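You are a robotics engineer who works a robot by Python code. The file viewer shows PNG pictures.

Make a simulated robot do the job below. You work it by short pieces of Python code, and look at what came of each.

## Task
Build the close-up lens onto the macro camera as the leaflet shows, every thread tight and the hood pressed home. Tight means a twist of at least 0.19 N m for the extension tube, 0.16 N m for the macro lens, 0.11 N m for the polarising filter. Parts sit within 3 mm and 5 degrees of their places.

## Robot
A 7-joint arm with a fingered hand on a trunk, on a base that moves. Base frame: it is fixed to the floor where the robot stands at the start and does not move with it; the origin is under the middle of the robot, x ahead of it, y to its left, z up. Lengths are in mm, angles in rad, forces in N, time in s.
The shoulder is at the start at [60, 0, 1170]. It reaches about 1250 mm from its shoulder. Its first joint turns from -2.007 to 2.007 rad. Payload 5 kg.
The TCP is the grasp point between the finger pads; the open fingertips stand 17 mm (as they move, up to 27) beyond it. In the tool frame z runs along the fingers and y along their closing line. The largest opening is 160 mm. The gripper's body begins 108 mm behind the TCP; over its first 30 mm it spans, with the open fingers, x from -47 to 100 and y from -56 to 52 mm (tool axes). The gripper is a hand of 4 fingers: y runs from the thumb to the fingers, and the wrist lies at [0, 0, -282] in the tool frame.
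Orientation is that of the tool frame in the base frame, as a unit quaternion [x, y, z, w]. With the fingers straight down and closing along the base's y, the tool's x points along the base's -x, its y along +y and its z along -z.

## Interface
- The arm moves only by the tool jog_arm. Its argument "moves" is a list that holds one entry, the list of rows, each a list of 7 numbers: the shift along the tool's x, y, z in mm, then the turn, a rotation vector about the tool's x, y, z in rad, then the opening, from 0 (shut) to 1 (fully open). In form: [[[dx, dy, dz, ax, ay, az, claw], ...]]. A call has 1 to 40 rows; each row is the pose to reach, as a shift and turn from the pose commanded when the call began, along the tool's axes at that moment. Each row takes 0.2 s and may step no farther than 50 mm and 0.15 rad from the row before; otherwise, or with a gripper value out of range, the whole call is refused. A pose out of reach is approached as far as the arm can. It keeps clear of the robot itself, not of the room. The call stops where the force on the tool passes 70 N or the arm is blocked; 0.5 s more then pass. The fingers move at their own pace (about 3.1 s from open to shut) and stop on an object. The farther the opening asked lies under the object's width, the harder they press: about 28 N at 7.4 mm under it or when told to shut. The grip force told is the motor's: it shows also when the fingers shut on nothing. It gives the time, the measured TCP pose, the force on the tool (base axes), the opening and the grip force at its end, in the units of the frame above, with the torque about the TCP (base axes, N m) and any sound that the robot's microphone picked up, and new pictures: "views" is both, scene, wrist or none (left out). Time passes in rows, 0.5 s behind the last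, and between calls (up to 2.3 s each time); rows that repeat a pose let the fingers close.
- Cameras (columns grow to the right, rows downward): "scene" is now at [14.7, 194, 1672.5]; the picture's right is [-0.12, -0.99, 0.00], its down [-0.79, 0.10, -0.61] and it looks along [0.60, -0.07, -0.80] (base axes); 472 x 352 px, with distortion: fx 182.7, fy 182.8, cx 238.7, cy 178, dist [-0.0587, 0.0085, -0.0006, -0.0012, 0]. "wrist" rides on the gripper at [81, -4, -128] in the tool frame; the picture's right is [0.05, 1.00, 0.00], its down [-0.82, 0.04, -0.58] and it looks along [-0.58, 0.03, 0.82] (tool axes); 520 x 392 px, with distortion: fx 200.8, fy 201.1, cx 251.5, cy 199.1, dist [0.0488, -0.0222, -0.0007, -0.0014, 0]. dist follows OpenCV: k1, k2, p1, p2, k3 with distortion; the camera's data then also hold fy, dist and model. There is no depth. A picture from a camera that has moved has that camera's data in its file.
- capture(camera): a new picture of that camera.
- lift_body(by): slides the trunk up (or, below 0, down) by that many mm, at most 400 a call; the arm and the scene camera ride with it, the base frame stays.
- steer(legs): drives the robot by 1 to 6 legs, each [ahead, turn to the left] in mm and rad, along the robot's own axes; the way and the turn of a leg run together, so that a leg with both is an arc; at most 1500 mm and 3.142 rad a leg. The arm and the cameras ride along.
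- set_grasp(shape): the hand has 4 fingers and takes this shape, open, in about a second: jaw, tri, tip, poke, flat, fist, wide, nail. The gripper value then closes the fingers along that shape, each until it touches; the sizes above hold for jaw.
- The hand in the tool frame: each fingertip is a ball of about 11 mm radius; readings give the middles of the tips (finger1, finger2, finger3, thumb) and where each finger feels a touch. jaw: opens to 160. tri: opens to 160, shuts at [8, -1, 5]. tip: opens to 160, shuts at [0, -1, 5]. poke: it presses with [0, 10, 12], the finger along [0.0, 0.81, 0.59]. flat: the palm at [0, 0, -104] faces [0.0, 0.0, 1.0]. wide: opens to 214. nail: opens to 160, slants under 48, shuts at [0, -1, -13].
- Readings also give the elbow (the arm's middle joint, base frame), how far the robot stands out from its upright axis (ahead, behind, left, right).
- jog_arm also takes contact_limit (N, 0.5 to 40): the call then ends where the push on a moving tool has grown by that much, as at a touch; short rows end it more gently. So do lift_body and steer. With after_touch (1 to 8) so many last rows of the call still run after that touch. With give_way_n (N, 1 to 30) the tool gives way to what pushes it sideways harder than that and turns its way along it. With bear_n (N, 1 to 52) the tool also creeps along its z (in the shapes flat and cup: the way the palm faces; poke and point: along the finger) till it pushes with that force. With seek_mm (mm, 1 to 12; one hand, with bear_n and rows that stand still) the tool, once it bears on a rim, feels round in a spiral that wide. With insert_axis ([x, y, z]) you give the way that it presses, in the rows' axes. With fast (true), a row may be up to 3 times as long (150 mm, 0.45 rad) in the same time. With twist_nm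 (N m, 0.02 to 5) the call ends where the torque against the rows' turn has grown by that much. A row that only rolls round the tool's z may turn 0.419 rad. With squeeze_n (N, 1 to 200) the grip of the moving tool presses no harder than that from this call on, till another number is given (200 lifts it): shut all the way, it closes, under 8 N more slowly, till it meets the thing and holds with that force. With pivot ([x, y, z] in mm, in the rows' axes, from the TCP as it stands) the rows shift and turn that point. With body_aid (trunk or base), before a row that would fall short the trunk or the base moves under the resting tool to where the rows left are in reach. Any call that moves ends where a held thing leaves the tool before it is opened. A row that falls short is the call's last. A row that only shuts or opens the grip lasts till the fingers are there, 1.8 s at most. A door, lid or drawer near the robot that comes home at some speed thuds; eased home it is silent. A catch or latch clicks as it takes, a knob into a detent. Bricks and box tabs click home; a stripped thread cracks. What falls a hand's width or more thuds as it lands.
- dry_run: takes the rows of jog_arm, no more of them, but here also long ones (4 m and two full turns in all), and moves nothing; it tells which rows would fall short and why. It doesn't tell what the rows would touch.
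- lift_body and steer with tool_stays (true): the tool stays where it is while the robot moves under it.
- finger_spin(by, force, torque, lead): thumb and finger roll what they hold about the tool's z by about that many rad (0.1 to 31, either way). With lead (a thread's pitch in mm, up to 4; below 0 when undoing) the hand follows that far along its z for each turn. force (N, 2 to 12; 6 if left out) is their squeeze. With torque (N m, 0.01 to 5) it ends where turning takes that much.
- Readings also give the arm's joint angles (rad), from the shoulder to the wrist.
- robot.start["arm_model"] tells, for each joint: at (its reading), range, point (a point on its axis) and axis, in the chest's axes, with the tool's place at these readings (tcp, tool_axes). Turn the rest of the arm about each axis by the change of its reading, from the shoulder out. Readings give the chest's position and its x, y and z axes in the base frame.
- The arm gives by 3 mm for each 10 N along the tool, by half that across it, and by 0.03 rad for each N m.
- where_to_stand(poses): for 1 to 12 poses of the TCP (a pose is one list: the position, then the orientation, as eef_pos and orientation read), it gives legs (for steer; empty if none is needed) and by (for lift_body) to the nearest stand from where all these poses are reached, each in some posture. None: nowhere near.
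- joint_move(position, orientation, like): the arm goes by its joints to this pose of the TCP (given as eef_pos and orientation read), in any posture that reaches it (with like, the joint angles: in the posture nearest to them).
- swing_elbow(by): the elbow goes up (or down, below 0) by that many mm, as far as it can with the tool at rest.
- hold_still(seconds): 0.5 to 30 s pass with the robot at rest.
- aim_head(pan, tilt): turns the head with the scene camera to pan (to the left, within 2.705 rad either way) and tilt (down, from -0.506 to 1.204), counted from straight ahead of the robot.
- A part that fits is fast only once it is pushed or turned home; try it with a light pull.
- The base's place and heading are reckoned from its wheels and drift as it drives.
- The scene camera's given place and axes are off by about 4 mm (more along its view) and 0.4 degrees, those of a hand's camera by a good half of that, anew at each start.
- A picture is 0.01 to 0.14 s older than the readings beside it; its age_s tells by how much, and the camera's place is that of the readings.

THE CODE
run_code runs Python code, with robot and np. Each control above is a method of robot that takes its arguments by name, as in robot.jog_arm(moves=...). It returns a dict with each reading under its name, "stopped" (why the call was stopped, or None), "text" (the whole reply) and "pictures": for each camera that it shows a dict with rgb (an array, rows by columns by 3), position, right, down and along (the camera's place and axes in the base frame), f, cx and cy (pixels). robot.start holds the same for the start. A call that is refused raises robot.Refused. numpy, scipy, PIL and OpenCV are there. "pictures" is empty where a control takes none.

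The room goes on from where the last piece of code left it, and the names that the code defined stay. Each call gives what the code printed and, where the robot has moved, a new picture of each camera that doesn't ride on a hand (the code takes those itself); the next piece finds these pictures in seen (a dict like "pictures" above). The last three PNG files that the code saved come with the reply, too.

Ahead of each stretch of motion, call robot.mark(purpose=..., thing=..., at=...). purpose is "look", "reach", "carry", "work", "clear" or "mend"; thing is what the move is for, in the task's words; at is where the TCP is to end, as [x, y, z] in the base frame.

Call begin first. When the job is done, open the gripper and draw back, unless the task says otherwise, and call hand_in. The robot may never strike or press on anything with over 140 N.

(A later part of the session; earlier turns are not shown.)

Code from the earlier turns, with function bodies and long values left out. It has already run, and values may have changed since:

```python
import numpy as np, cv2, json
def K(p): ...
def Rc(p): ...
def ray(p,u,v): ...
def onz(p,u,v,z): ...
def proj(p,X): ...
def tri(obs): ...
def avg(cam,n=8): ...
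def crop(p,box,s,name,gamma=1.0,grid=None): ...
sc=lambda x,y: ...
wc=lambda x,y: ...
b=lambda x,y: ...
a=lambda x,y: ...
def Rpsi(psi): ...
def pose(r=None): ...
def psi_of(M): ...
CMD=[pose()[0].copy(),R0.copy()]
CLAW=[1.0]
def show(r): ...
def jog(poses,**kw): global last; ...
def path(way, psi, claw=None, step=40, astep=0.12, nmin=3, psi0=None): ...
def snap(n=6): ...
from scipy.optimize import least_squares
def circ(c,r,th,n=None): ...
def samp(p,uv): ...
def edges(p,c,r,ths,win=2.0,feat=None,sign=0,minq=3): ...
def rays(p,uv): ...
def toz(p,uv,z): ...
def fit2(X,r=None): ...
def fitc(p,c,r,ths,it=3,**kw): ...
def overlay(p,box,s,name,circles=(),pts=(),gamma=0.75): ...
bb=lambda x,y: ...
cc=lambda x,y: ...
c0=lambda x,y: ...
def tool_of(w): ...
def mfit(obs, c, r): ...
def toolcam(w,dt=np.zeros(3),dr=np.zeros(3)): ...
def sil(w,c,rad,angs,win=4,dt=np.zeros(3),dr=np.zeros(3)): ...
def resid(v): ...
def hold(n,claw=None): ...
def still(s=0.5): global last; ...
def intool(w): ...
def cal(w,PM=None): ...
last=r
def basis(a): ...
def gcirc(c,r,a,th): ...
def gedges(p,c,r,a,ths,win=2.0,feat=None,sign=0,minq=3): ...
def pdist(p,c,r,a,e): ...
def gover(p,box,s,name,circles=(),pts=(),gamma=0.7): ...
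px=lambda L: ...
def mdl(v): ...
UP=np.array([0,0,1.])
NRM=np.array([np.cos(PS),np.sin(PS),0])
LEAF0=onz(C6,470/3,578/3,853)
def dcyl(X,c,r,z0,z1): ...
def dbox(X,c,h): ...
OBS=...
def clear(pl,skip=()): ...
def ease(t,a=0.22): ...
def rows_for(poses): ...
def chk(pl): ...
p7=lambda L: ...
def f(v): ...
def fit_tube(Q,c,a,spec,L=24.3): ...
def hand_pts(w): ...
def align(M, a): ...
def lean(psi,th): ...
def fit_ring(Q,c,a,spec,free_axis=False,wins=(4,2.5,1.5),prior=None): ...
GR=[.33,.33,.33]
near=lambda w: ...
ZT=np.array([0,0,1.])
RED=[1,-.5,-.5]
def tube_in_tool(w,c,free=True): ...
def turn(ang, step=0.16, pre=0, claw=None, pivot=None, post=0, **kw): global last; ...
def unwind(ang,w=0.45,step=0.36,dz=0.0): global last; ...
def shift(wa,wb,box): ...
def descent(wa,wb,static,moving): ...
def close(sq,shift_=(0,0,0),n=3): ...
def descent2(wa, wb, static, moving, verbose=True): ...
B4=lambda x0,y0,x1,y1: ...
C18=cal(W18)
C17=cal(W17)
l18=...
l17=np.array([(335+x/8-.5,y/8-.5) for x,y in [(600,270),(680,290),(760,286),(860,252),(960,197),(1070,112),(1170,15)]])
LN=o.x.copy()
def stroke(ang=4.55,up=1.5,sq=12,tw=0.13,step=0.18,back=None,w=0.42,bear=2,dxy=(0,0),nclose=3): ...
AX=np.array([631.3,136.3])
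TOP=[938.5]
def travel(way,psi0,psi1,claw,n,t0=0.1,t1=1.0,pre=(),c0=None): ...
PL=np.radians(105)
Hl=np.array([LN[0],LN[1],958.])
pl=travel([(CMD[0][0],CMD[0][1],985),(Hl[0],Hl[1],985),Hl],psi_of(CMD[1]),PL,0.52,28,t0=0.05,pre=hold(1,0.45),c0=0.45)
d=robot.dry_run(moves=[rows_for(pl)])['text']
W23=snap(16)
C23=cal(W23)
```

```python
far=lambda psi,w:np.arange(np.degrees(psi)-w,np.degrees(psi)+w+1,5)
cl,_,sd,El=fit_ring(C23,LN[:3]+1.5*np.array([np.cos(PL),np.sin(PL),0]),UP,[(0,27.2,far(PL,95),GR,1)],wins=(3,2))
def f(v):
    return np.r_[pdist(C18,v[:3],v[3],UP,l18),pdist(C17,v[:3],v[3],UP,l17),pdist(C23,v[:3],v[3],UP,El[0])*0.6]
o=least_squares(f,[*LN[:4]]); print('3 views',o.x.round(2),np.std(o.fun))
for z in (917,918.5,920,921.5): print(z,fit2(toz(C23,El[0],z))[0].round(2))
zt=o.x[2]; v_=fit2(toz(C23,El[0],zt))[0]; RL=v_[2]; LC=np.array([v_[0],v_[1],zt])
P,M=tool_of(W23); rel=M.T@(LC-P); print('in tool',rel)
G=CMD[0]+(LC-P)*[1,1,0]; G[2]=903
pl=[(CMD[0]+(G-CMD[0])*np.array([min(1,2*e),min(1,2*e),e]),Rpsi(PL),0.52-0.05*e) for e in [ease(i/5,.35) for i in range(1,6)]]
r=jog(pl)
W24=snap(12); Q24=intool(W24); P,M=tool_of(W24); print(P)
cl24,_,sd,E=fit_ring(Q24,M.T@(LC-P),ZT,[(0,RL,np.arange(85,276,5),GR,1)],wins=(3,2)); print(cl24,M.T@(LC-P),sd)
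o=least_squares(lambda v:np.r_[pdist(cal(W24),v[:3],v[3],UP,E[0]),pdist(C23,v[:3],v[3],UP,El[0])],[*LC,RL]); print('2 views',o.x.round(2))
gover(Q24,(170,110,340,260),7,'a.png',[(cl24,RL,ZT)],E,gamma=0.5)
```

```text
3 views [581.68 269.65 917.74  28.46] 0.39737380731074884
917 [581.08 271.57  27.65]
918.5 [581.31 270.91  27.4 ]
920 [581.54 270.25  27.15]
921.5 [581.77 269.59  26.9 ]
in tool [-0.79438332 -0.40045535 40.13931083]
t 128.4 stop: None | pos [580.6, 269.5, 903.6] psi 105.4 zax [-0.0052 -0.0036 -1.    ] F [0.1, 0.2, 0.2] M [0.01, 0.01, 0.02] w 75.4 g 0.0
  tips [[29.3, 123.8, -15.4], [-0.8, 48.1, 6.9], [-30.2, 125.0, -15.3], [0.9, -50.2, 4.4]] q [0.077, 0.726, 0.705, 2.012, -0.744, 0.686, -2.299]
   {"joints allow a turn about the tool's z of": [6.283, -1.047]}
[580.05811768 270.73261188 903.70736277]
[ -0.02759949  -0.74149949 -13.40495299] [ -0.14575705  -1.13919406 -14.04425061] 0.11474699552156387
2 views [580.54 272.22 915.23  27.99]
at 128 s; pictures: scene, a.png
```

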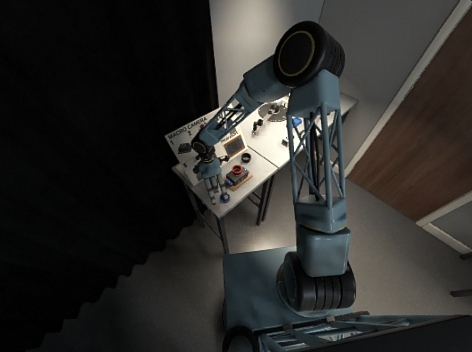

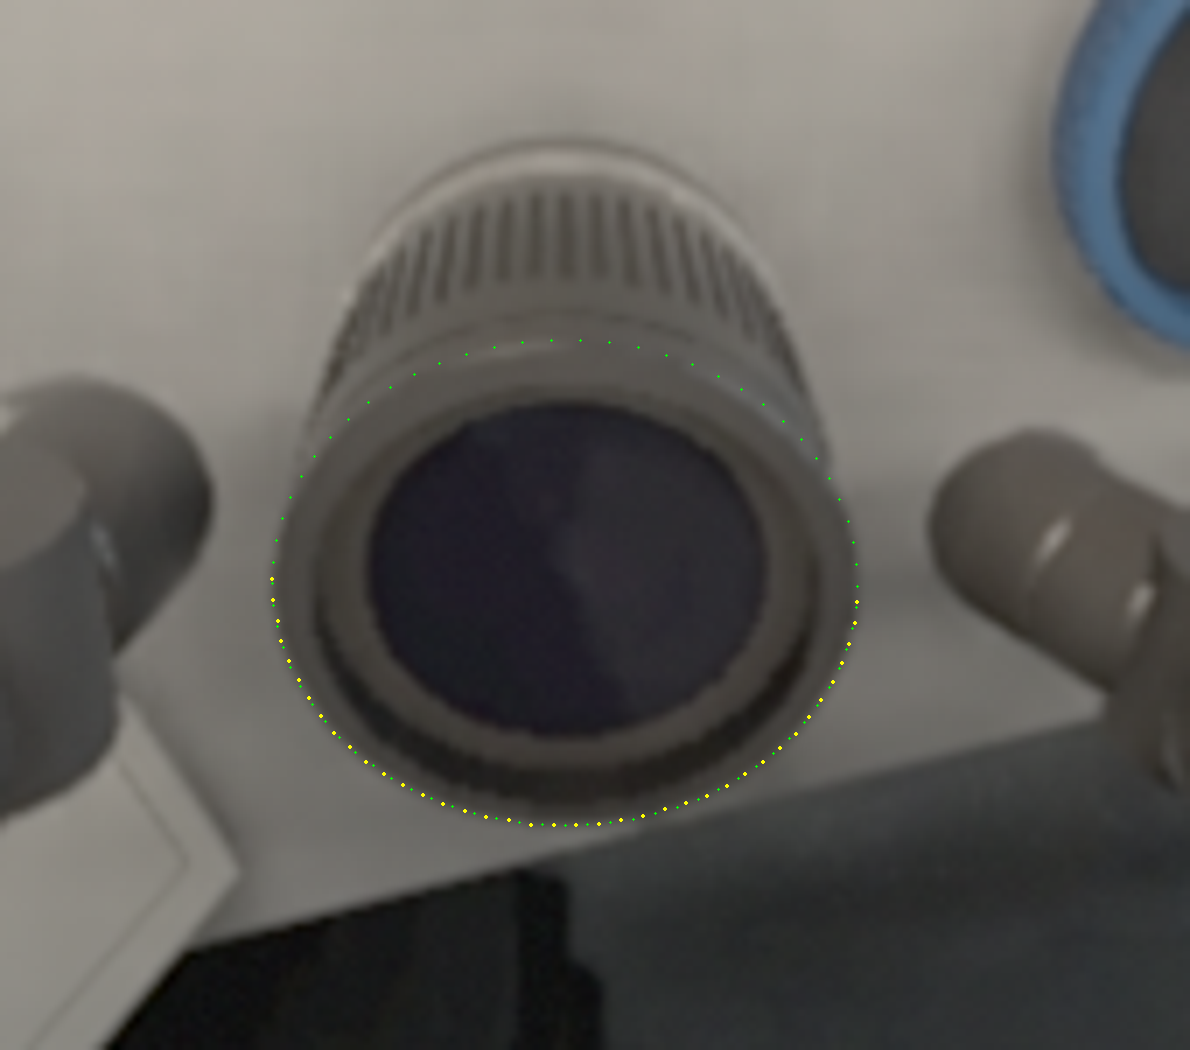

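```python
r=close(15,(-0.5,-0.6,1.0),4)
W25=snap(12); Q25=intool(W25)
def lens_in_tool(w,c,r_=27.7):
    Q=intool(w); c1,_,sd,E=fit_ring(Q,c,ZT,[(0,r_,np.arange(95,266,5),GR,1)],wins=(3,2))
    g,_,sd2,Eg=fit_ring(Q,c1+[0,0,5],ZT,[(0,19.3,np.arange(0,360,5),[.5,.5,0],1)],wins=(3,2))
    print('rim',c1.round(2),'%.2f'%sd,'glass',g.round(2),'%.2f'%sd2); return c1,g,E+Eg
cl25,g25,E=lens_in_tool(W25,cl24)
assert last['gripper_force']>12
robot.mark(purpose='carry',thing='macro lens',at=[float(AX[0]),float(AX[1]),992.])
Z_L=last['eef_pos'][2]; ZC_L=CMD[0][2]
pl=[(CMD[0]+[0,0,z],CMD[1].copy(),0.) for z in (3,9,15,18)]
r=jog(pl)
W26=snap(12); cl26,g26,E=lens_in_tool(W26,cl25)
gover(intool(W26),(170,110,340,260),7,'a.png',[(cl26,27.7,ZT),(g26,19.3,ZT)],E,gamma=0.5)
```

```text
t 129.7 stop: None | pos [581.4, 269.8, 902.3] psi 105.4 zax [-0.004 -0.002 -1.   ] F [0.6, 0.1, 1.0] M [0.02, -0.01, 0.0] w 51.5 g 10.5
  tips [[29.3, 123.8, -15.4], [0.6, 35.9, 6.1], [-30.2, 125.0, -15.3], [0.4, -38.9, 4.6]] q [0.075, 0.728, 0.703, 2.011, -0.745, 0.686, -2.299]
   {'mean force': [0.39, 0.14, -0.1], 'touch': [None, [-0.2, 26.1, 5.9], None, [-0.9, -27.5, 3.8]], "joints allow a turn about the tool's z of": [6.283, -1.047]}
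rim [ -0.7    0.25 -13.79] 0.13 glass [  1.01   0.25 -11.68] 0.19
Traceback (most recent call last):
  File "code53", line 9, in <module>
    assert last['gripper_force']>12
           ^^^^^^^^^^^^^^^^^^^^^^^^
AssertionError
at 130 s; pictures: scene
```

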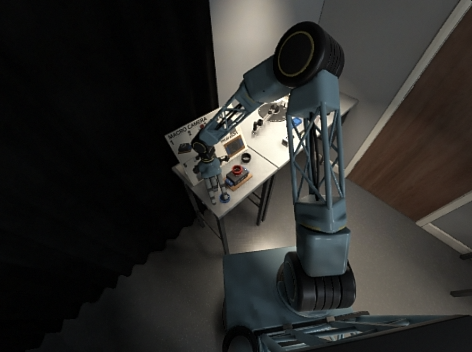

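```python
robot.mark(purpose='carry',thing='macro lens',at=[float(AX[0]),float(AX[1]),992.])
Z_L=last['eef_pos'][2]; ZC_L=CMD[0][2]
pl=[(CMD[0]+[0,0,z],CMD[1].copy(),0.) for z in (0,3,9,15,18)]
r=jog(pl)
W26=snap(12); cl26,g26,E=lens_in_tool(W26,cl25)
gover(intool(W26),(170,110,340,260),7,'a.png',[(cl26,27.7,ZT),(g26,19.3,ZT)],E,gamma=0.5)
```

```text
t 131.2 stop: None | pos [580.8, 270.4, 919.1] psi 105.4 zax [-0.004 -0.002 -1.   ] F [-0.2, 0.0, -3.2] M [0.0, 0.02, 0.0] w 49.3 g 15.1
  tips [[30.5, 98.5, 3.4], [-1.4, 35.4, 5.8], [-30.1, 96.7, 3.5], [0.1, -38.1, 3.6]] q [0.096, 0.703, 0.728, 2.009, -0.721, 0.712, -2.32]
   {'touch': [None, [-0.3, 27.2, 5.3], None, [0.1, -28.0, 4.2]], "joints allow a turn about the tool's z of": [6.283, -1.047]}
rim [ -1.23   0.34 -13.49] 0.13 glass [  0.94   0.23 -11.64] 0.19
at 131 s; pictures: scene, a.png
```

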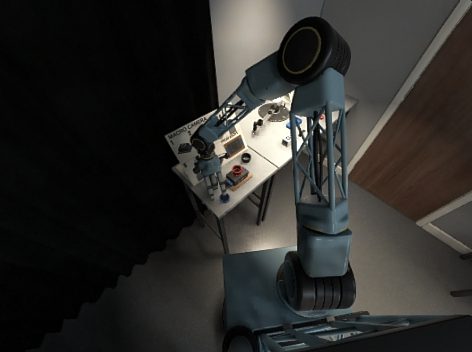

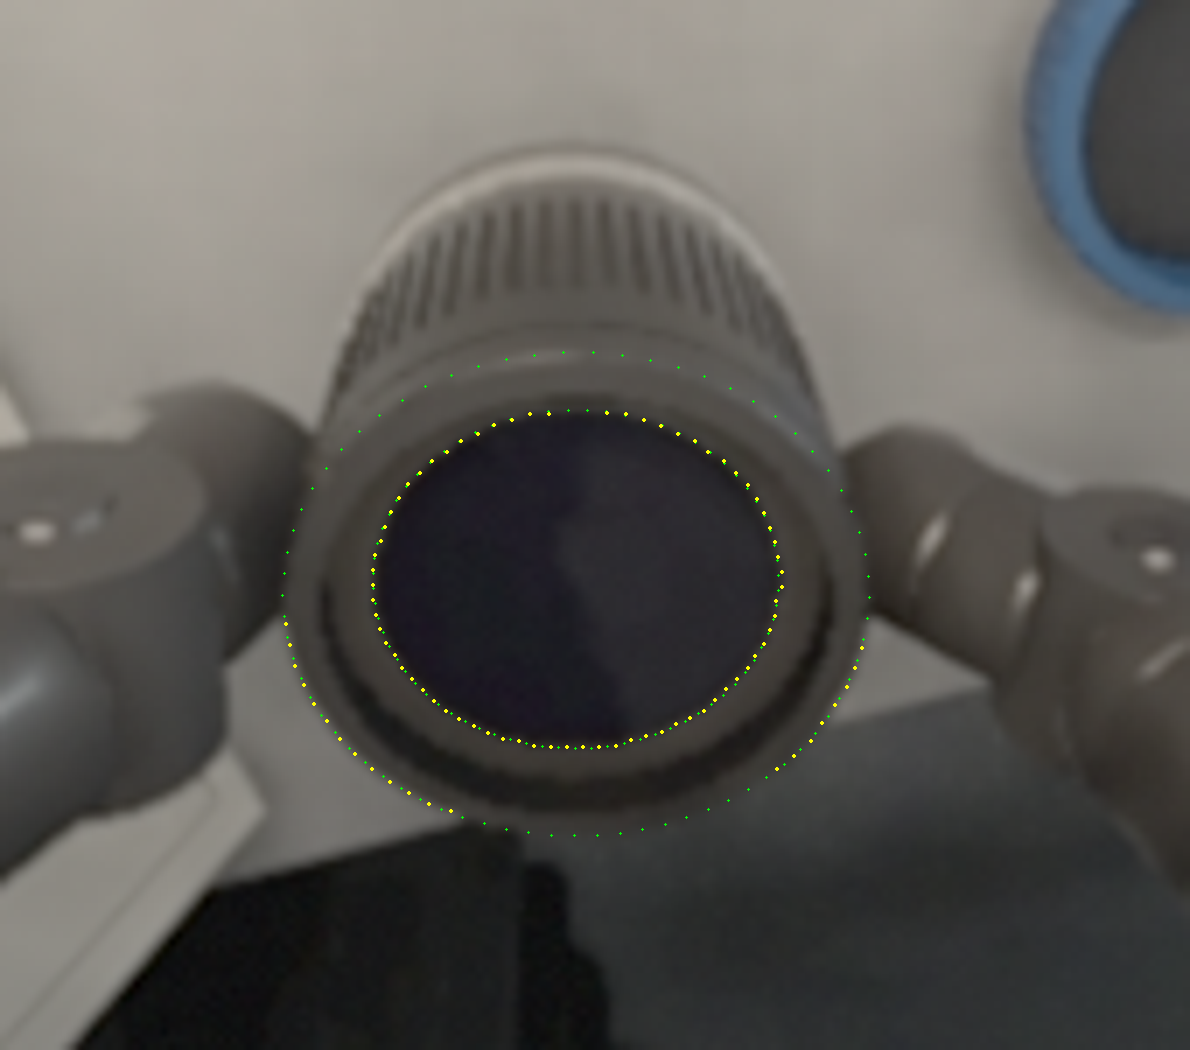

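```python
OBS.pop('lens')
PL2=np.radians(118); M2=Rpsi(PL2)
Wp=np.array([AX[0],AX[1],1012])-42*M2[:,0]
pl=travel([(CMD[0][0],CMD[0][1],1015),Wp],PL,PL2,0.,14)
chk(pl); print(clear(pl))
print('lens foot clearance',min(dcyl((P-[0,0,53])[None],AX,56,900,938.5)[0] for P,_,_ in pl))
r=jog(pl)
W27=snap(16); Q27=intool(W27); P,M=tool_of(W27); print(Wp,P)
cl27,g27,E=lens_in_tool(W27,cl26)
ct27,_,Et=tube_in_tool(W27,M.T@(np.array([AX[0],AX[1],938.5])-P))
gover(Q27,(190,50,320,240),6,'a.png',[(cl27,27.7,ZT),(ct27,20.9,ZT)],E+Et,gamma=0.55)
```

```text
rows 14 max step 17.0 max turn 0.021
{'table': (55.3, 0), 'body': (64.3, 0), 'clamps': (65.5, 0), 'board': (68.5, 0), 'hood': (175.6, 13), 'filter': (35.5, 0), 'leaflet': (56.5, 0), 'gonio': (326.9, 13), 'box': (395.9, 13), 'stack': (61.9, 13)}
lens foot clearance 20.5
t 134.5 stop: None | pos [612.2, 174.2, 1011.8] psi 118.5 zax [-4.5e-03  3.0e-04 -1.0e+00] F [0.4, 0.2, -2.5] M [0.0, -0.03, 0.0] w 49.3 g 14.7
  tips [[30.4, 94.3, 3.8], [-1.4, 35.4, 5.8], [-29.7, 95.0, 4.8], [0.1, -38.1, 3.6]] q [0.415, 0.597, 0.918, 1.998, -0.627, 0.859, -2.787]
   {'touch': [None, [-0.3, 26.6, 6.5], None, [0.7, -27.6, 3.6]], "joints allow a turn about the tool's z of": [6.283, -0.698]}
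[ 611.58219436  173.3837989  1012.        ] [ 613.30114732  172.72584785 1012.37994747]
rim [ -1.19   0.24 -13.3 ] 0.14 glass [  0.78   0.25 -11.43] 0.16
fixed [41.31  1.18 73.22] 0.18 free [41.38  1.14 72.45] [0.0414 0.0058 0.9991] 0.15 world [631.77 135.92 939.08] [ 0.0117 -0.0384 -0.9992]
at 134 s; pictures: scene, a.png
```

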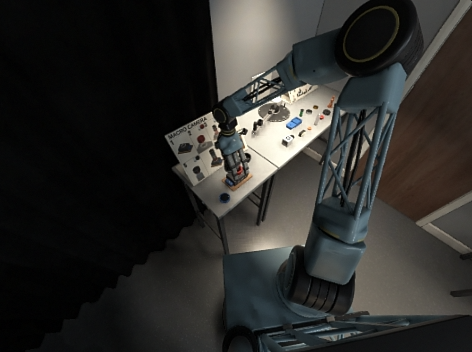

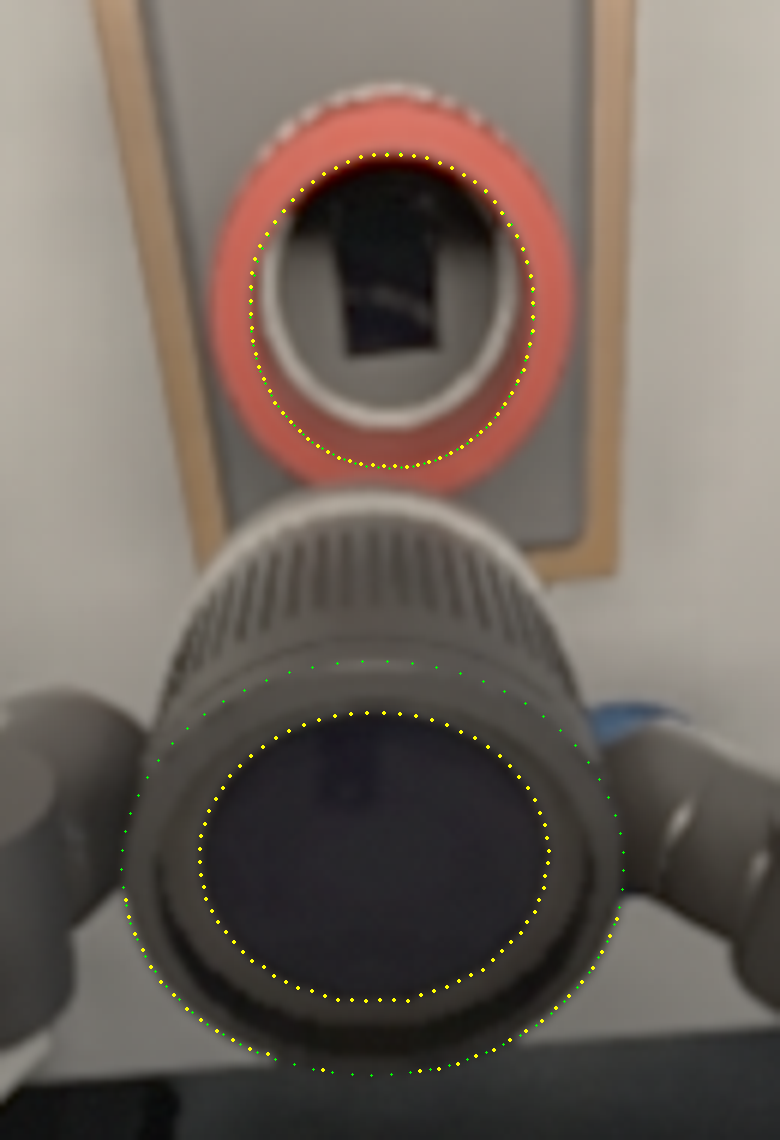

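```python
def ring_arc(w,c,r_,ths,ft,sg):
    Q=intool(w); c=np.array(c,float)
    for win in (2.5,1.5):
        e=gedges(Q,c,r_,ZT,ths,win=win,feat=ft,sign=sg,minq=1.0)
        o=least_squares(lambda v:pdist(Q,[v[0],v[1],c[2]],r_,ZT,e),c[:2],loss='soft_l1',f_scale=.2); c[:2]=o.x
    return c.round(2),np.std(o.fun).round(2),e
cl24,g24,_=lens_in_tool(W24,cl24)
for nm,w,cl,g,dz in (('24',W24,cl24,g24,1.0),('25',W25,cl25,g25,0),('26',W26,cl26,g26,0),('27',W27,cl27,g27,0)):
    c,sd,e=ring_arc(w,[-0.7,0.2,31+dz],28,np.arange(-50,51,5),GR,1); print(nm,'silver',c,sd,'glass',g.round(2),'down in tool',(tool_of(w)[1].T@-UP).round(4))
gover(Q27,(215,115,290,175),12,'a.png',[(c,28,ZT)],[e],gamma=0.55)
```

```text
rim [ -0.58  -0.71 -12.64] 0.11 glass [  1.35  -0.74 -10.73] 0.17
24 silver [-1.03 -1.19 32.  ] 0.31 glass [  1.35  -0.74 -10.73] down in tool [-0.0028 -0.0067  1.    ]
25 silver [-1.31 -0.1  31.  ] 0.36 glass [  1.01   0.25 -11.68] down in tool [-0.     -0.0055  1.    ]
26 silver [-1.13 -0.13 31.  ] 0.28 glass [  0.94   0.23 -11.64] down in tool [-0.0021 -0.0069  1.    ]
27 silver [-1.2 -0.1 31. ] 0.27 glass [  0.78   0.25 -11.43] down in tool [ 0.0021 -0.0022  1.    ]
at 134 s; pictures: a.png
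```

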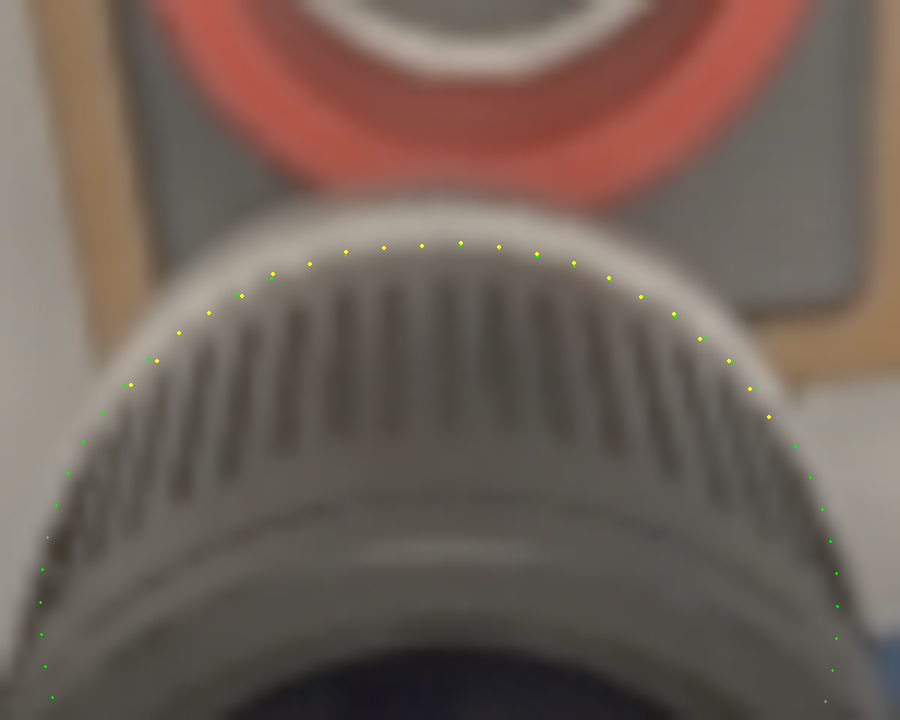

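```python
P,M=tool_of(W27); dW=M@(ct27-np.array([-0.9,-0.2,52.5])); print(dW)
A=CMD[0]+dW; ZCON=A[2]
pl=[(CMD[0]+dW*np.array([ease(min(1,i/5),.4),ease(min(1,i/5),.4),0])-[0,0,(-dW[2]-6)*ease(max(0,(i-2)/5),.4)],M2,0.) for i in range(1,8)]
r=jog(pl)
W28=snap(16); Q28=intool(W28); P8,M8=tool_of(W28); print(A,P8,'moved',P8-P,'read',np.array(last['eef_pos'])-W27['P'])
c,sd,e=ring_arc(W28,[-0.9,-0.2,58.5],26.8,np.arange(-40,41,5),RED,-1); print('tube near arc',c,sd)
c2,sd,e2=ring_arc(W28,[-0.7,0.2,31],28,np.arange(-50,51,5),GR,1); print('silver',c2,sd)
gover(Q28,(215,100,290,175),12,'a.png',[([-0.9,-0.2,58.5],26.8,ZT)],[e,e2],gamma=0.55)
```

```text
[ 18.87411836 -37.73753415 -20.80122266]
t 136.2 stop: None | pos [629.7, 136.2, 996.7] psi 118.5 zax [-4.5e-03  3.0e-04 -1.0e+00] F [-0.3, 0.0, -2.9] M [-0.01, -0.02, 0.01] w 49.3 g 15.4
  tips [[30.4, 94.3, 3.8], [-1.4, 35.4, 5.8], [-29.7, 95.0, 4.8], [0.1, -38.1, 3.6]] q [0.461, 0.628, 0.892, 1.988, -0.654, 0.845, -2.84]
   {'touch': [None, [0.3, 27.0, 5.6], None, [0.1, -27.9, 4.2]], "joints allow a turn about the tool's z of": [6.283, -0.524]}
[630.45631273 135.64626475 991.19877734] [630.85295881 137.57532927 997.43142151] moved [ 17.55181149 -35.15051857 -14.94852596] read [ 17.5 -38.  -15.1]
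tube near arc [ 0.65 -0.53 58.5 ] 0.18
silver [-1.24 -0.06 31.  ] 0.27
at 136 s; pictures: scene, a.png
```

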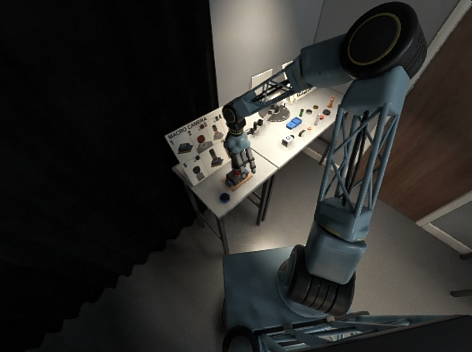

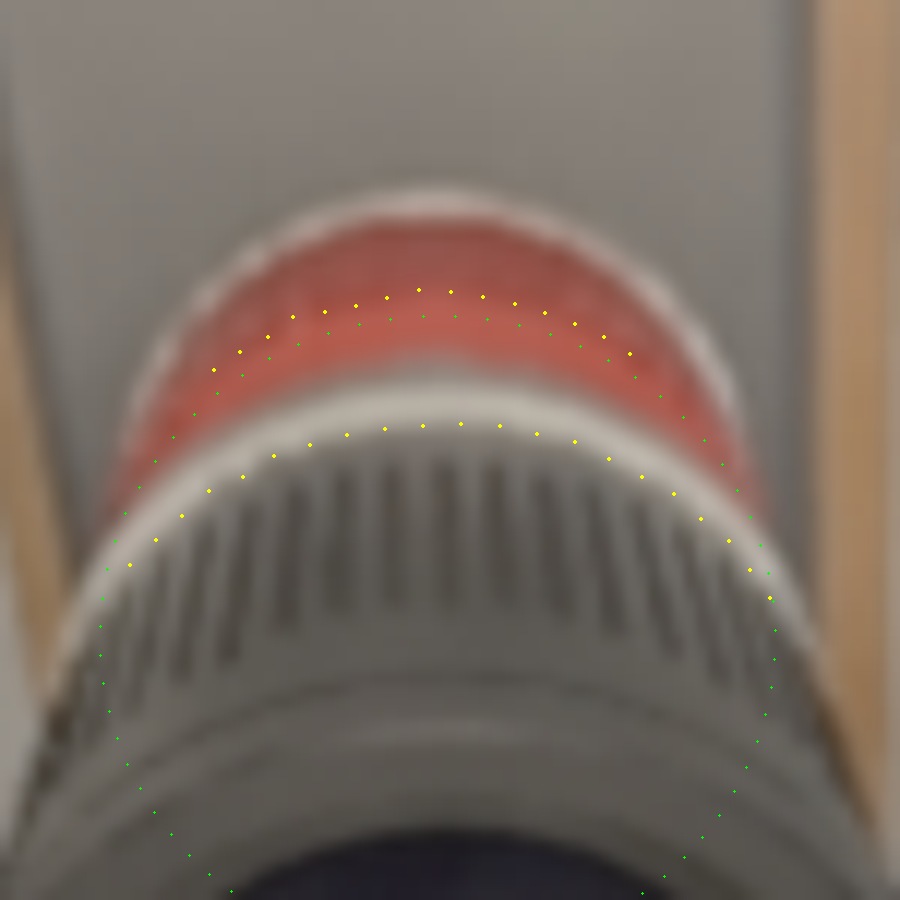

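```python
ca,sda,_=ring_arc(W27,ct27+[0,0,25],27,np.arange(-45,46,5),RED,-1); print('27 foot arc',ca,sda,'offset to bore fit',(ca-ct27).round(2))
cb,sdb,e=ring_arc(W28,[0,-0.2,ct27[2]-14.9+25],27,np.arange(-60,61,5),RED,-1); print('28 foot arc',cb,sdb)
ca2,sda,_=ring_arc(W27,ct27,26.8,np.r_[50:120:5,-120:-50:5],RED,-1); print('27 sides',ca2,sda)
o_=least_squares(lambda v:pdist(Q27,[v[0],v[1],ct27[2]],v[2],ZT,gedges(Q27,ct27,26.8,ZT,np.r_[50:150:5,-150:-50:5],feat=RED,sign=-1)),[*ct27[:2],26.8]); print(o_.x)
```

```text
27 foot arc [40.63  1.75 98.22] 0.34 offset to bore fit [-0.68  0.57 25.  ]
28 foot arc [ 0.12 -0.71 83.32] 0.25
27 sides [41.26  1.21 73.22] 0.13
[41.58636212  1.14355476 26.55074536]
at 136 s; pictures: none, as the robot has not moved
```

```python
A=CMD[0]+M2@np.array([1.4,-0.5,0])
pl=[(A-[0,0,z],M2,0.) for z in (1.5,3,4.5,6,7.2,8.4,9.6,10.8)]
r=jog(pl,contact_limit=4)
CMD[0]=np.array([A[0],A[1],last['eef_pos'][2]]); CMD[1]=M2.copy()
W29=snap(16); Q29=intool(W29); print(tool_of(W29)[0])
cl29,g29,E=lens_in_tool(W29,cl27)
c2,sd,e2=ring_arc(W29,[-0.7,0.2,31],28,np.arange(-50,51,5),GR,1); print('silver',c2,sd)
dz=W28['P'][2]-last['eef_pos'][2]
cb2,sdb,e=ring_arc(W29,[0,-0.2,cb[2]-dz],27,np.arange(-55,56,5),RED,-1); print('foot arc',cb2,sdb,dz)
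gover(Q29,(215,100,290,175),12,'a.png',[],[e,e2],gamma=0.55)
```

```text
t 138.3 stop: stopped in row 8: the force on the tool changed by as much as was asked; the commanded pose now lies on the row's line, as far along as the tool got | pos [632.5, 135.0, 988.0] psi 118.5 zax [-7.2e-03 -4.0e-04 -1.0e+00] F [-0.8, -0.7, -1.7] M [-0.02, 0.03, 0.0] w 49.2 g 15.0
  tips [[30.4, 94.3, 3.8], [-1.4, 35.4, 5.8], [-29.7, 95.0, 4.8], [0.1, -38.1, 3.6]] q [0.452, 0.641, 0.881, 1.988, -0.667, 0.836, -2.831]
   {'touch': [None, [-0.7, 28.8, 5.7], None, [-0.9, -27.3, 4.0]], "joints allow a turn about the tool's z of": [6.283, -0.524], 'stopped in row 8': "the force on the tool changed by as much as was asked; the commanded pose now lies on the row's line, as far along as the tool got"}
[631.63743489 136.52709126 989.20355055]
rim [ -0.99   0.34 -13.32] 0.10 glass [  0.66   0.42 -11.25] 0.14
silver [-1.26  0.1  31.  ] 0.25
foot arc [-1.18 -0.16 74.62] 0.1 8.700000000000045
at 138 s; pictures: scene, a.png
```

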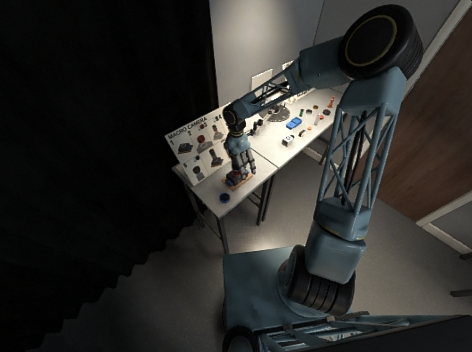

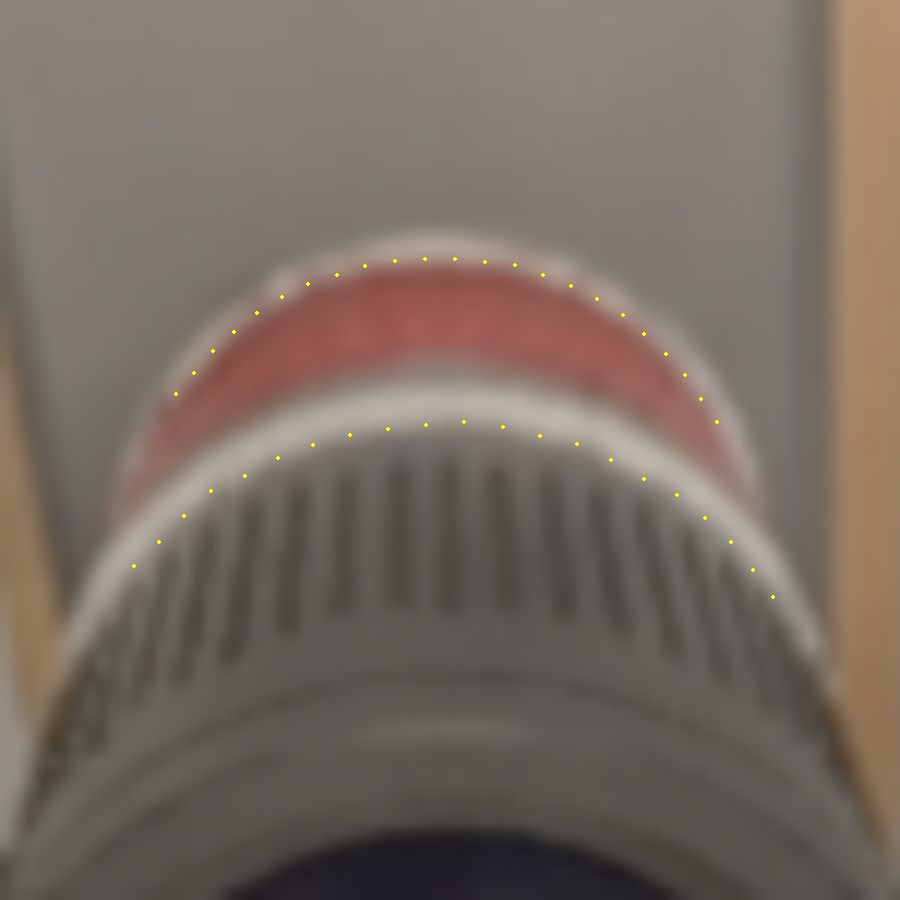

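```python
robot.mark(purpose='work',thing='macro lens',at=[631.5,136.,986.])
TOP[0]=1001
print(clear([(np.array([631.3,136.3,985.]),Rpsi(np.radians(d)),c) for d in range(120,-290,-10) for c in (0,0.45)],skip=('stack',)))
r=turn(6.9,step=0.205,pre=1,bear_n=3,twist_nm=0.13,squeeze_n=12)
W30=snap(16); cl30,g30,E=lens_in_tool(W30,cl29)
c2,sd,e2=ring_arc(W30,[-0.7,0.2,31+cl30[2]-cl29[2]],28,np.arange(-50,51,5),GR,1); print('silver',c2,sd)
cb3,sdb,e=ring_arc(W30,[0,-0.2,cb2[2]+last['eef_pos'][2]-W29['P'][2]],27,np.arange(-55,56,5),RED,-1); print('foot arc',cb3,sdb)
gover(intool(W30),(180,90,330,260),7,'a.png',[],[e,e2],gamma=0.55)
```

```text
{'table': (117.8, 0), 'body': (63.8, 0), 'clamps': (87.8, 6), 'board': (112.8, 0), 'hood': (86.8, 44), 'filter': (98.6, 16), 'leaflet': (72.3, 33), 'gonio': (217.8, 51), 'box': (271.8, 51)}
t 146.6 stop: None | pos [631.2, 136.1, 987.4] psi 83.2 zax [-2.8e-03  2.0e-04 -1.0e+00] F [-1.6, -0.5, 0.5] M [-0.05, 0.0, 0.06] w 50.3 g 12.4
  tips [[30.4, 94.3, 3.8], [-1.4, 35.4, 5.8], [-29.7, 95.0, 4.8], [0.1, -38.1, 3.6]] q [-0.853, 0.602, -0.791, 1.99, 0.595, 0.799, 2.976]
   {'touch': [None, [0.2, 28.4, 6.0], None, [0.1, -27.2, 4.2]], "joints allow a turn about the tool's z of": [0.524, -6.283]}
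rim [ -0.67   0.53 -13.78] 0.21 glass [  1.03   0.51 -11.6 ] 0.14
silver [-1.03  0.27 30.54] 0.27
foot arc [-1.360e+00  3.000e-02  7.402e+01] 0.11
at 147 s; pictures: scene, a.png
```

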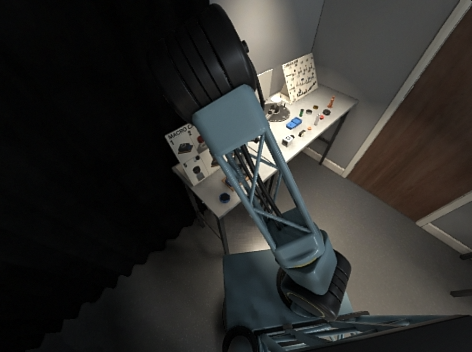

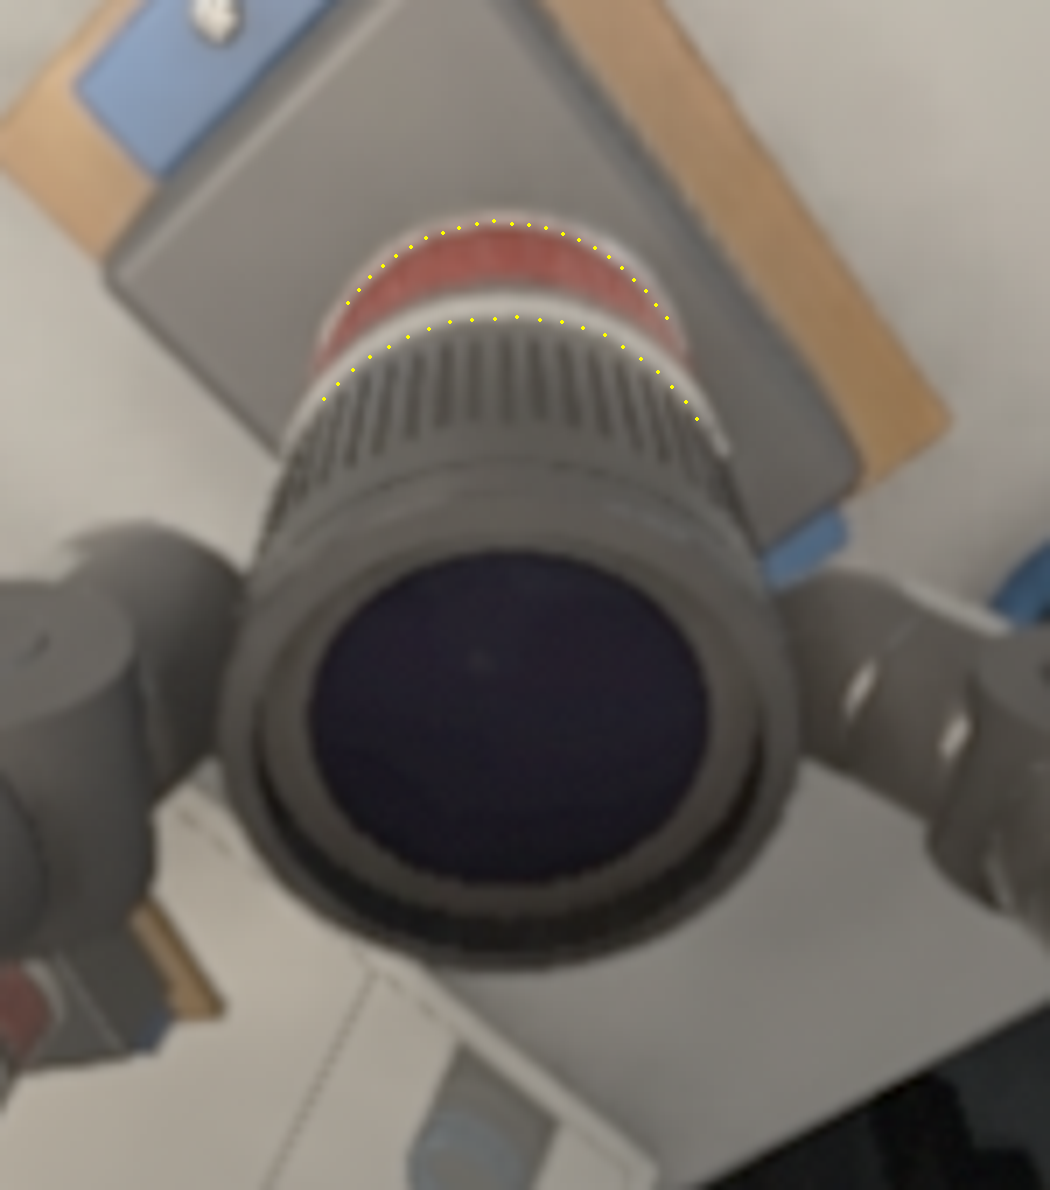

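```python
r=unwind(6.9,0.42,step=0.38)
W31=snap(12); cl31,g31,E=lens_in_tool(W31,cl29)
r=close(8,(0,0,-0.5),3)
r=turn(6.9,step=0.205,pre=1,bear_n=1.5,twist_nm=0.11)
W32=snap(16); cl32,g32,E=lens_in_tool(W32,cl29)
crop(W32,(180,90,330,260),7,'a.png',0.55)
ST3=[((178,100,196,118),855),((204,86,218,98),883),((192,122,206,136),902),((306,142,322,156),855),((294,150,308,162),902),((292,162,304,174),880)]
MV3=[((228,172,280,215),998)]
if r['stopped'] is None: descent2(W30,W32,ST3,MV3)
```

```text
t 152.7 stop: None | pos [632.0, 135.0, 984.7] psi 118.6 zax [ 0. -0. -1.] F [-1.0, -0.7, 0.1] M [0.0, 0.01, -0.01] w 67.1 g 0.1
  tips [[30.0, 124.1, -14.8], [-0.4, 43.9, 5.6], [-30.2, 124.9, -15.1], [0.8, -46.3, 4.3]] q [0.435, 0.63, 0.855, 1.993, -0.658, 0.819, -2.841]
   {"joints allow a turn about the tool's z of": [6.283, -0.524]}
rim [ -1.1    0.16 -15.13] 0.09 glass [  0.34   0.07 -12.78] 0.14
t 154.6 stop: None | pos [632.4, 134.9, 984.5] psi 118.4 zax [ 0.0017 -0.001  -1.    ] F [0.0, -0.7, -0.9] M [0.01, 0.04, 0.06] w 50.9 g 8.1
  tips [[30.1, 104.2, -0.1], [0.4, 35.4, 6.2], [-29.7, 104.0, 0.0], [-0.2, -37.7, 3.8]] q [0.435, 0.63, 0.855, 1.991, -0.658, 0.819, -2.838]
   {'mean force': [0.05, 0.17, 0.04], 'touch': [None, [-0.7, 27.7, 6.1], None, [-0.2, -27.8, 4.5]], "joints allow a turn about the tool's z of": [6.283, -0.524]}
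t 162.8 stop: None | pos [632.5, 136.8, 983.9] psi 83.3 zax [-0.0055  0.0032 -1.    ] F [-1.6, -0.7, 1.2] M [0.0, -0.01, 0.01] w 51.5 g 7.5
  tips [[29.8, 93.7, 3.9], [0.4, 35.4, 6.2], [-30.1, 94.4, 4.2], [-0.2, -37.7, 3.8]] q [-0.864, 0.616, -0.808, 1.99, 0.621, 0.806, 2.951]
   {'touch': [None, [-0.6, 28.0, 7.1], None, [0.7, -27.9, 3.9]], "joints allow a turn about the tool's z of": [0.524, -6.283]}
rim [ -1.02   0.83 -15.51] 0.16 glass [  0.6    0.84 -13.18] 0.16
camera corr [ 1.3600e-02 -1.1185e+00  1.0831e+00  8.0000e-04 -1.1000e-03 -0.0000e+00] res 0.209
  dz -0.28 side 0.27 res 0.136
at 163 s; pictures: scene, a.png
```

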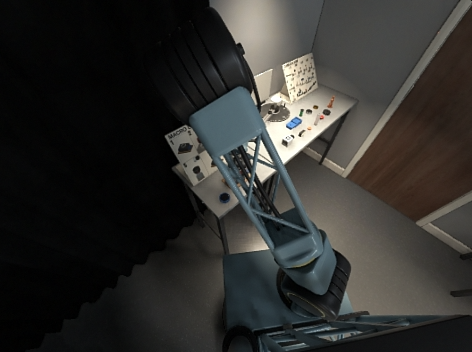

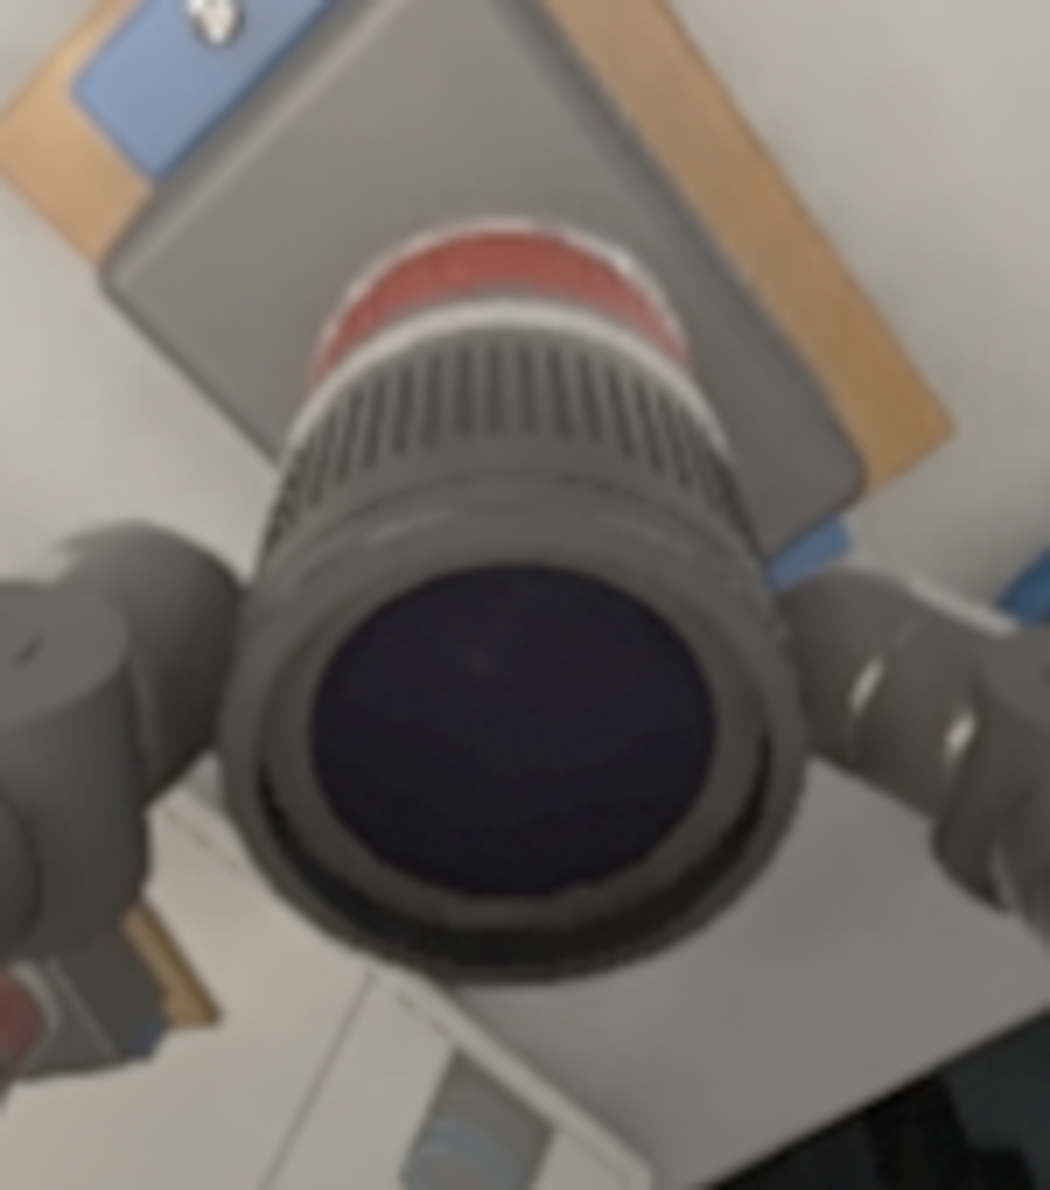

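```python
crop(W30,(0,0,520,392),2,'a.png',0.6)
def leafpt(C,u,v):
    n=-NRM*0.82+UP*0.57; d=ray(C,u,v); o=C['position']; return o+d*((LEAF0-o)@n)/(d@n)
for w,cl,g in ((W29,cl29,g29),(W30,cl30,g30),(W31,cl31,g31),(W32,cl32,g32)): print(round(tool_of(w)[0][2]-g[2],2),round(w['P'][2]-g[2],2))
```

```text
1000.45 999.25
999.38 999.0
999.4 997.48
997.76 997.08
at 163 s; pictures: a.png
```

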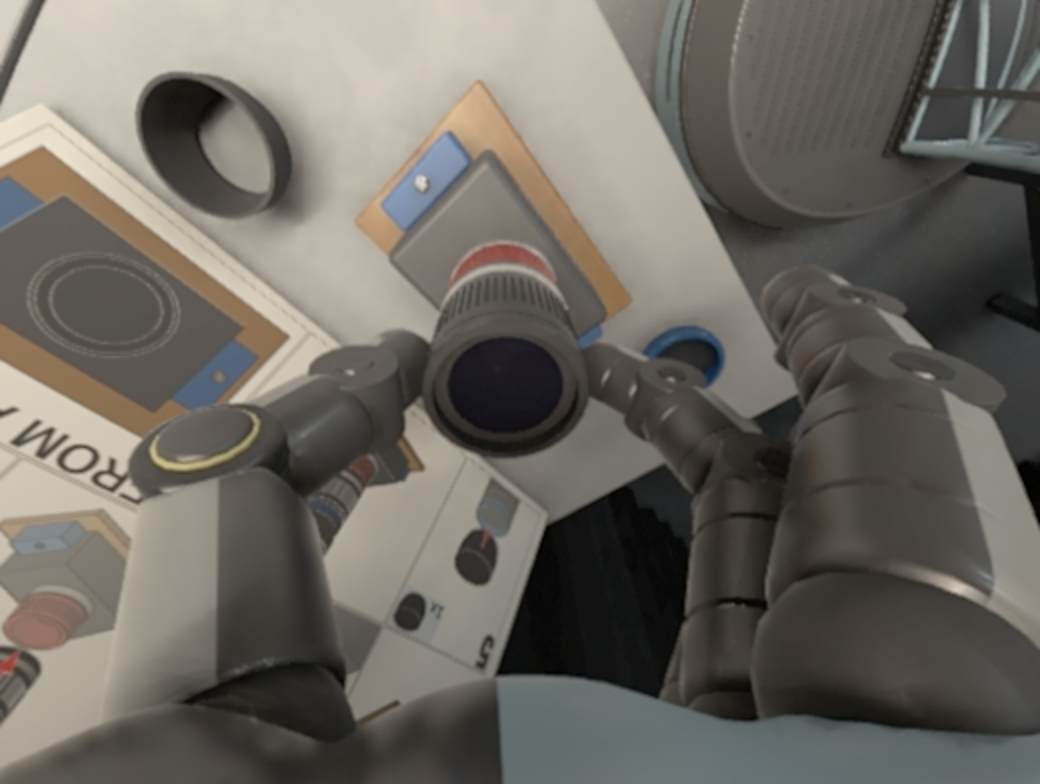

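```python
r=unwind(6.6,0.42,step=0.38)
r=close(8,(0,0,-1.5),3)
r=turn(4.8,step=0.14,pre=1,bear_n=1.5,twist_nm=0.10)
W33=snap(12); cl33,g33,E=lens_in_tool(W33,cl29); print(round(tool_of(W33)[0][2]-g33[2],2),round(W33['P'][2]-g33[2],2))
crop(W33,(180,90,330,260),7,'a.png',0.55)
```

```text
t 168.5 stop: None | pos [632.4, 134.7, 983.6] psi 101.1 zax [ 3.0e-04 -2.8e-03 -1.0e+00] F [-0.4, -0.4, -0.7] M [0.03, 0.0, 0.01] w 67.2 g 0.1
  tips [[29.7, 125.6, -14.5], [0.4, 44.7, 6.2], [-29.6, 125.6, -14.8], [-0.4, -45.8, 4.1]] q [0.37, 0.6, 0.766, 1.991, -0.592, 0.784, -2.594]
   {"joints allow a turn about the tool's z of": [6.283, -0.873]}
t 169.6 stop: None | pos [631.4, 133.2, 985.2] psi 101.0 zax [ 0.0015 -0.0013 -1.    ] F [0.5, -0.1, -0.2] M [0.01, 0.01, 0.0] w 51.1 g 8.2
  tips [[29.7, 125.6, -14.5], [-0.1, 37.8, 6.9], [-29.6, 125.6, -14.8], [0.4, -38.2, 4.9]] q [0.374, 0.597, 0.768, 1.991, -0.588, 0.787, -2.594]
   {'mean force': [-0.21, -0.24, -0.12], 'touch': [None, [-1.6, 29.3, 7.3], None, [-2.5, -26.9, 6.0]], "joints allow a turn about the tool's z of": [6.283, -0.873]}
t 178.3 stop: stopped in row 40: the torque grew by the amount asked; the commanded pose is now the measured one | pos [630.4, 135.5, 982.4] psi -173.3 zax [-0.0021  0.0019 -1.    ] F [-0.2, 0.8, 0.5] M [-0.01, -0.02, 0.08] w 51.6 g 8.1
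  tips [[30.8, 98.8, 3.1], [0.0, 34.7, 6.1], [-30.1, 94.4, 3.7], [-0.5, -38.7, 4.0]] q [-0.548, 0.501, -0.391, 1.993, 0.291, 0.702, 1.431]
   {'touch': [None, [1.2, 27.1, 5.5], None, [-0.6, -27.7, 4.6]], "joints allow a turn about the tool's z of": [2.269, -5.585], 'stopped in row 40': 'the torque grew by the amount asked; the commanded pose is now the measured one'}
rim [  0.02  -0.38 -16.18] 0.36 glass [  1.97  -0.4  -14.54] 0.21
998.56 996.94
at 178 s; pictures: scene, a.png
```

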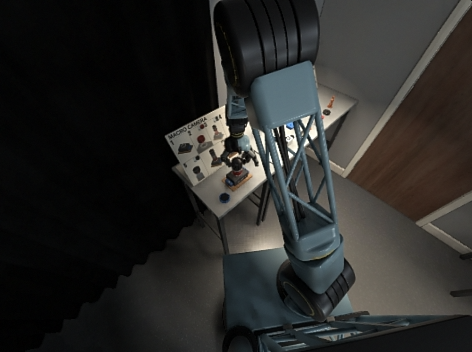

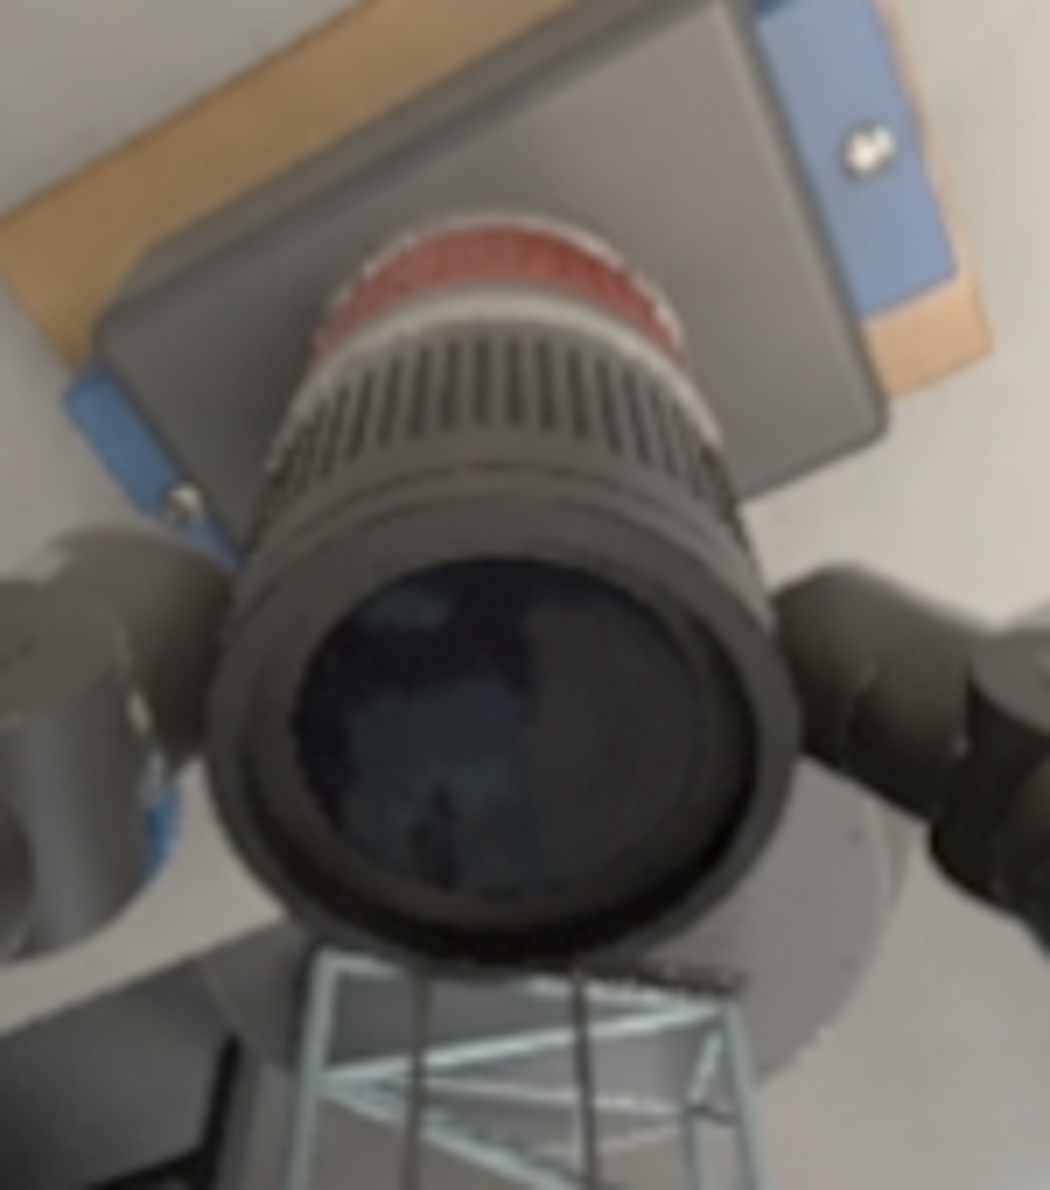

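```python
r=turn(0.04,step=0.02)
```

```text
t 178.8 stop: None | pos [630.3, 135.3, 982.4] psi -175.2 zax [-0.0022  0.0039 -1.    ] F [0.3, 2.8, 0.1] M [0.03, 0.02, 0.09] w 51.6 g 7.8
  tips [[30.8, 98.8, 3.1], [0.0, 34.7, 6.1], [-30.1, 94.4, 3.7], [-0.5, -38.7, 4.0]] q [-0.553, 0.503, -0.398, 1.995, 0.298, 0.702, 1.457]
   {'touch': [None, [0.8, 27.4, 5.8], None, [-0.8, -29.6, 4.1]], "joints allow a turn about the tool's z of": [2.269, -5.585]}
at 179 s; pictures: scene
```

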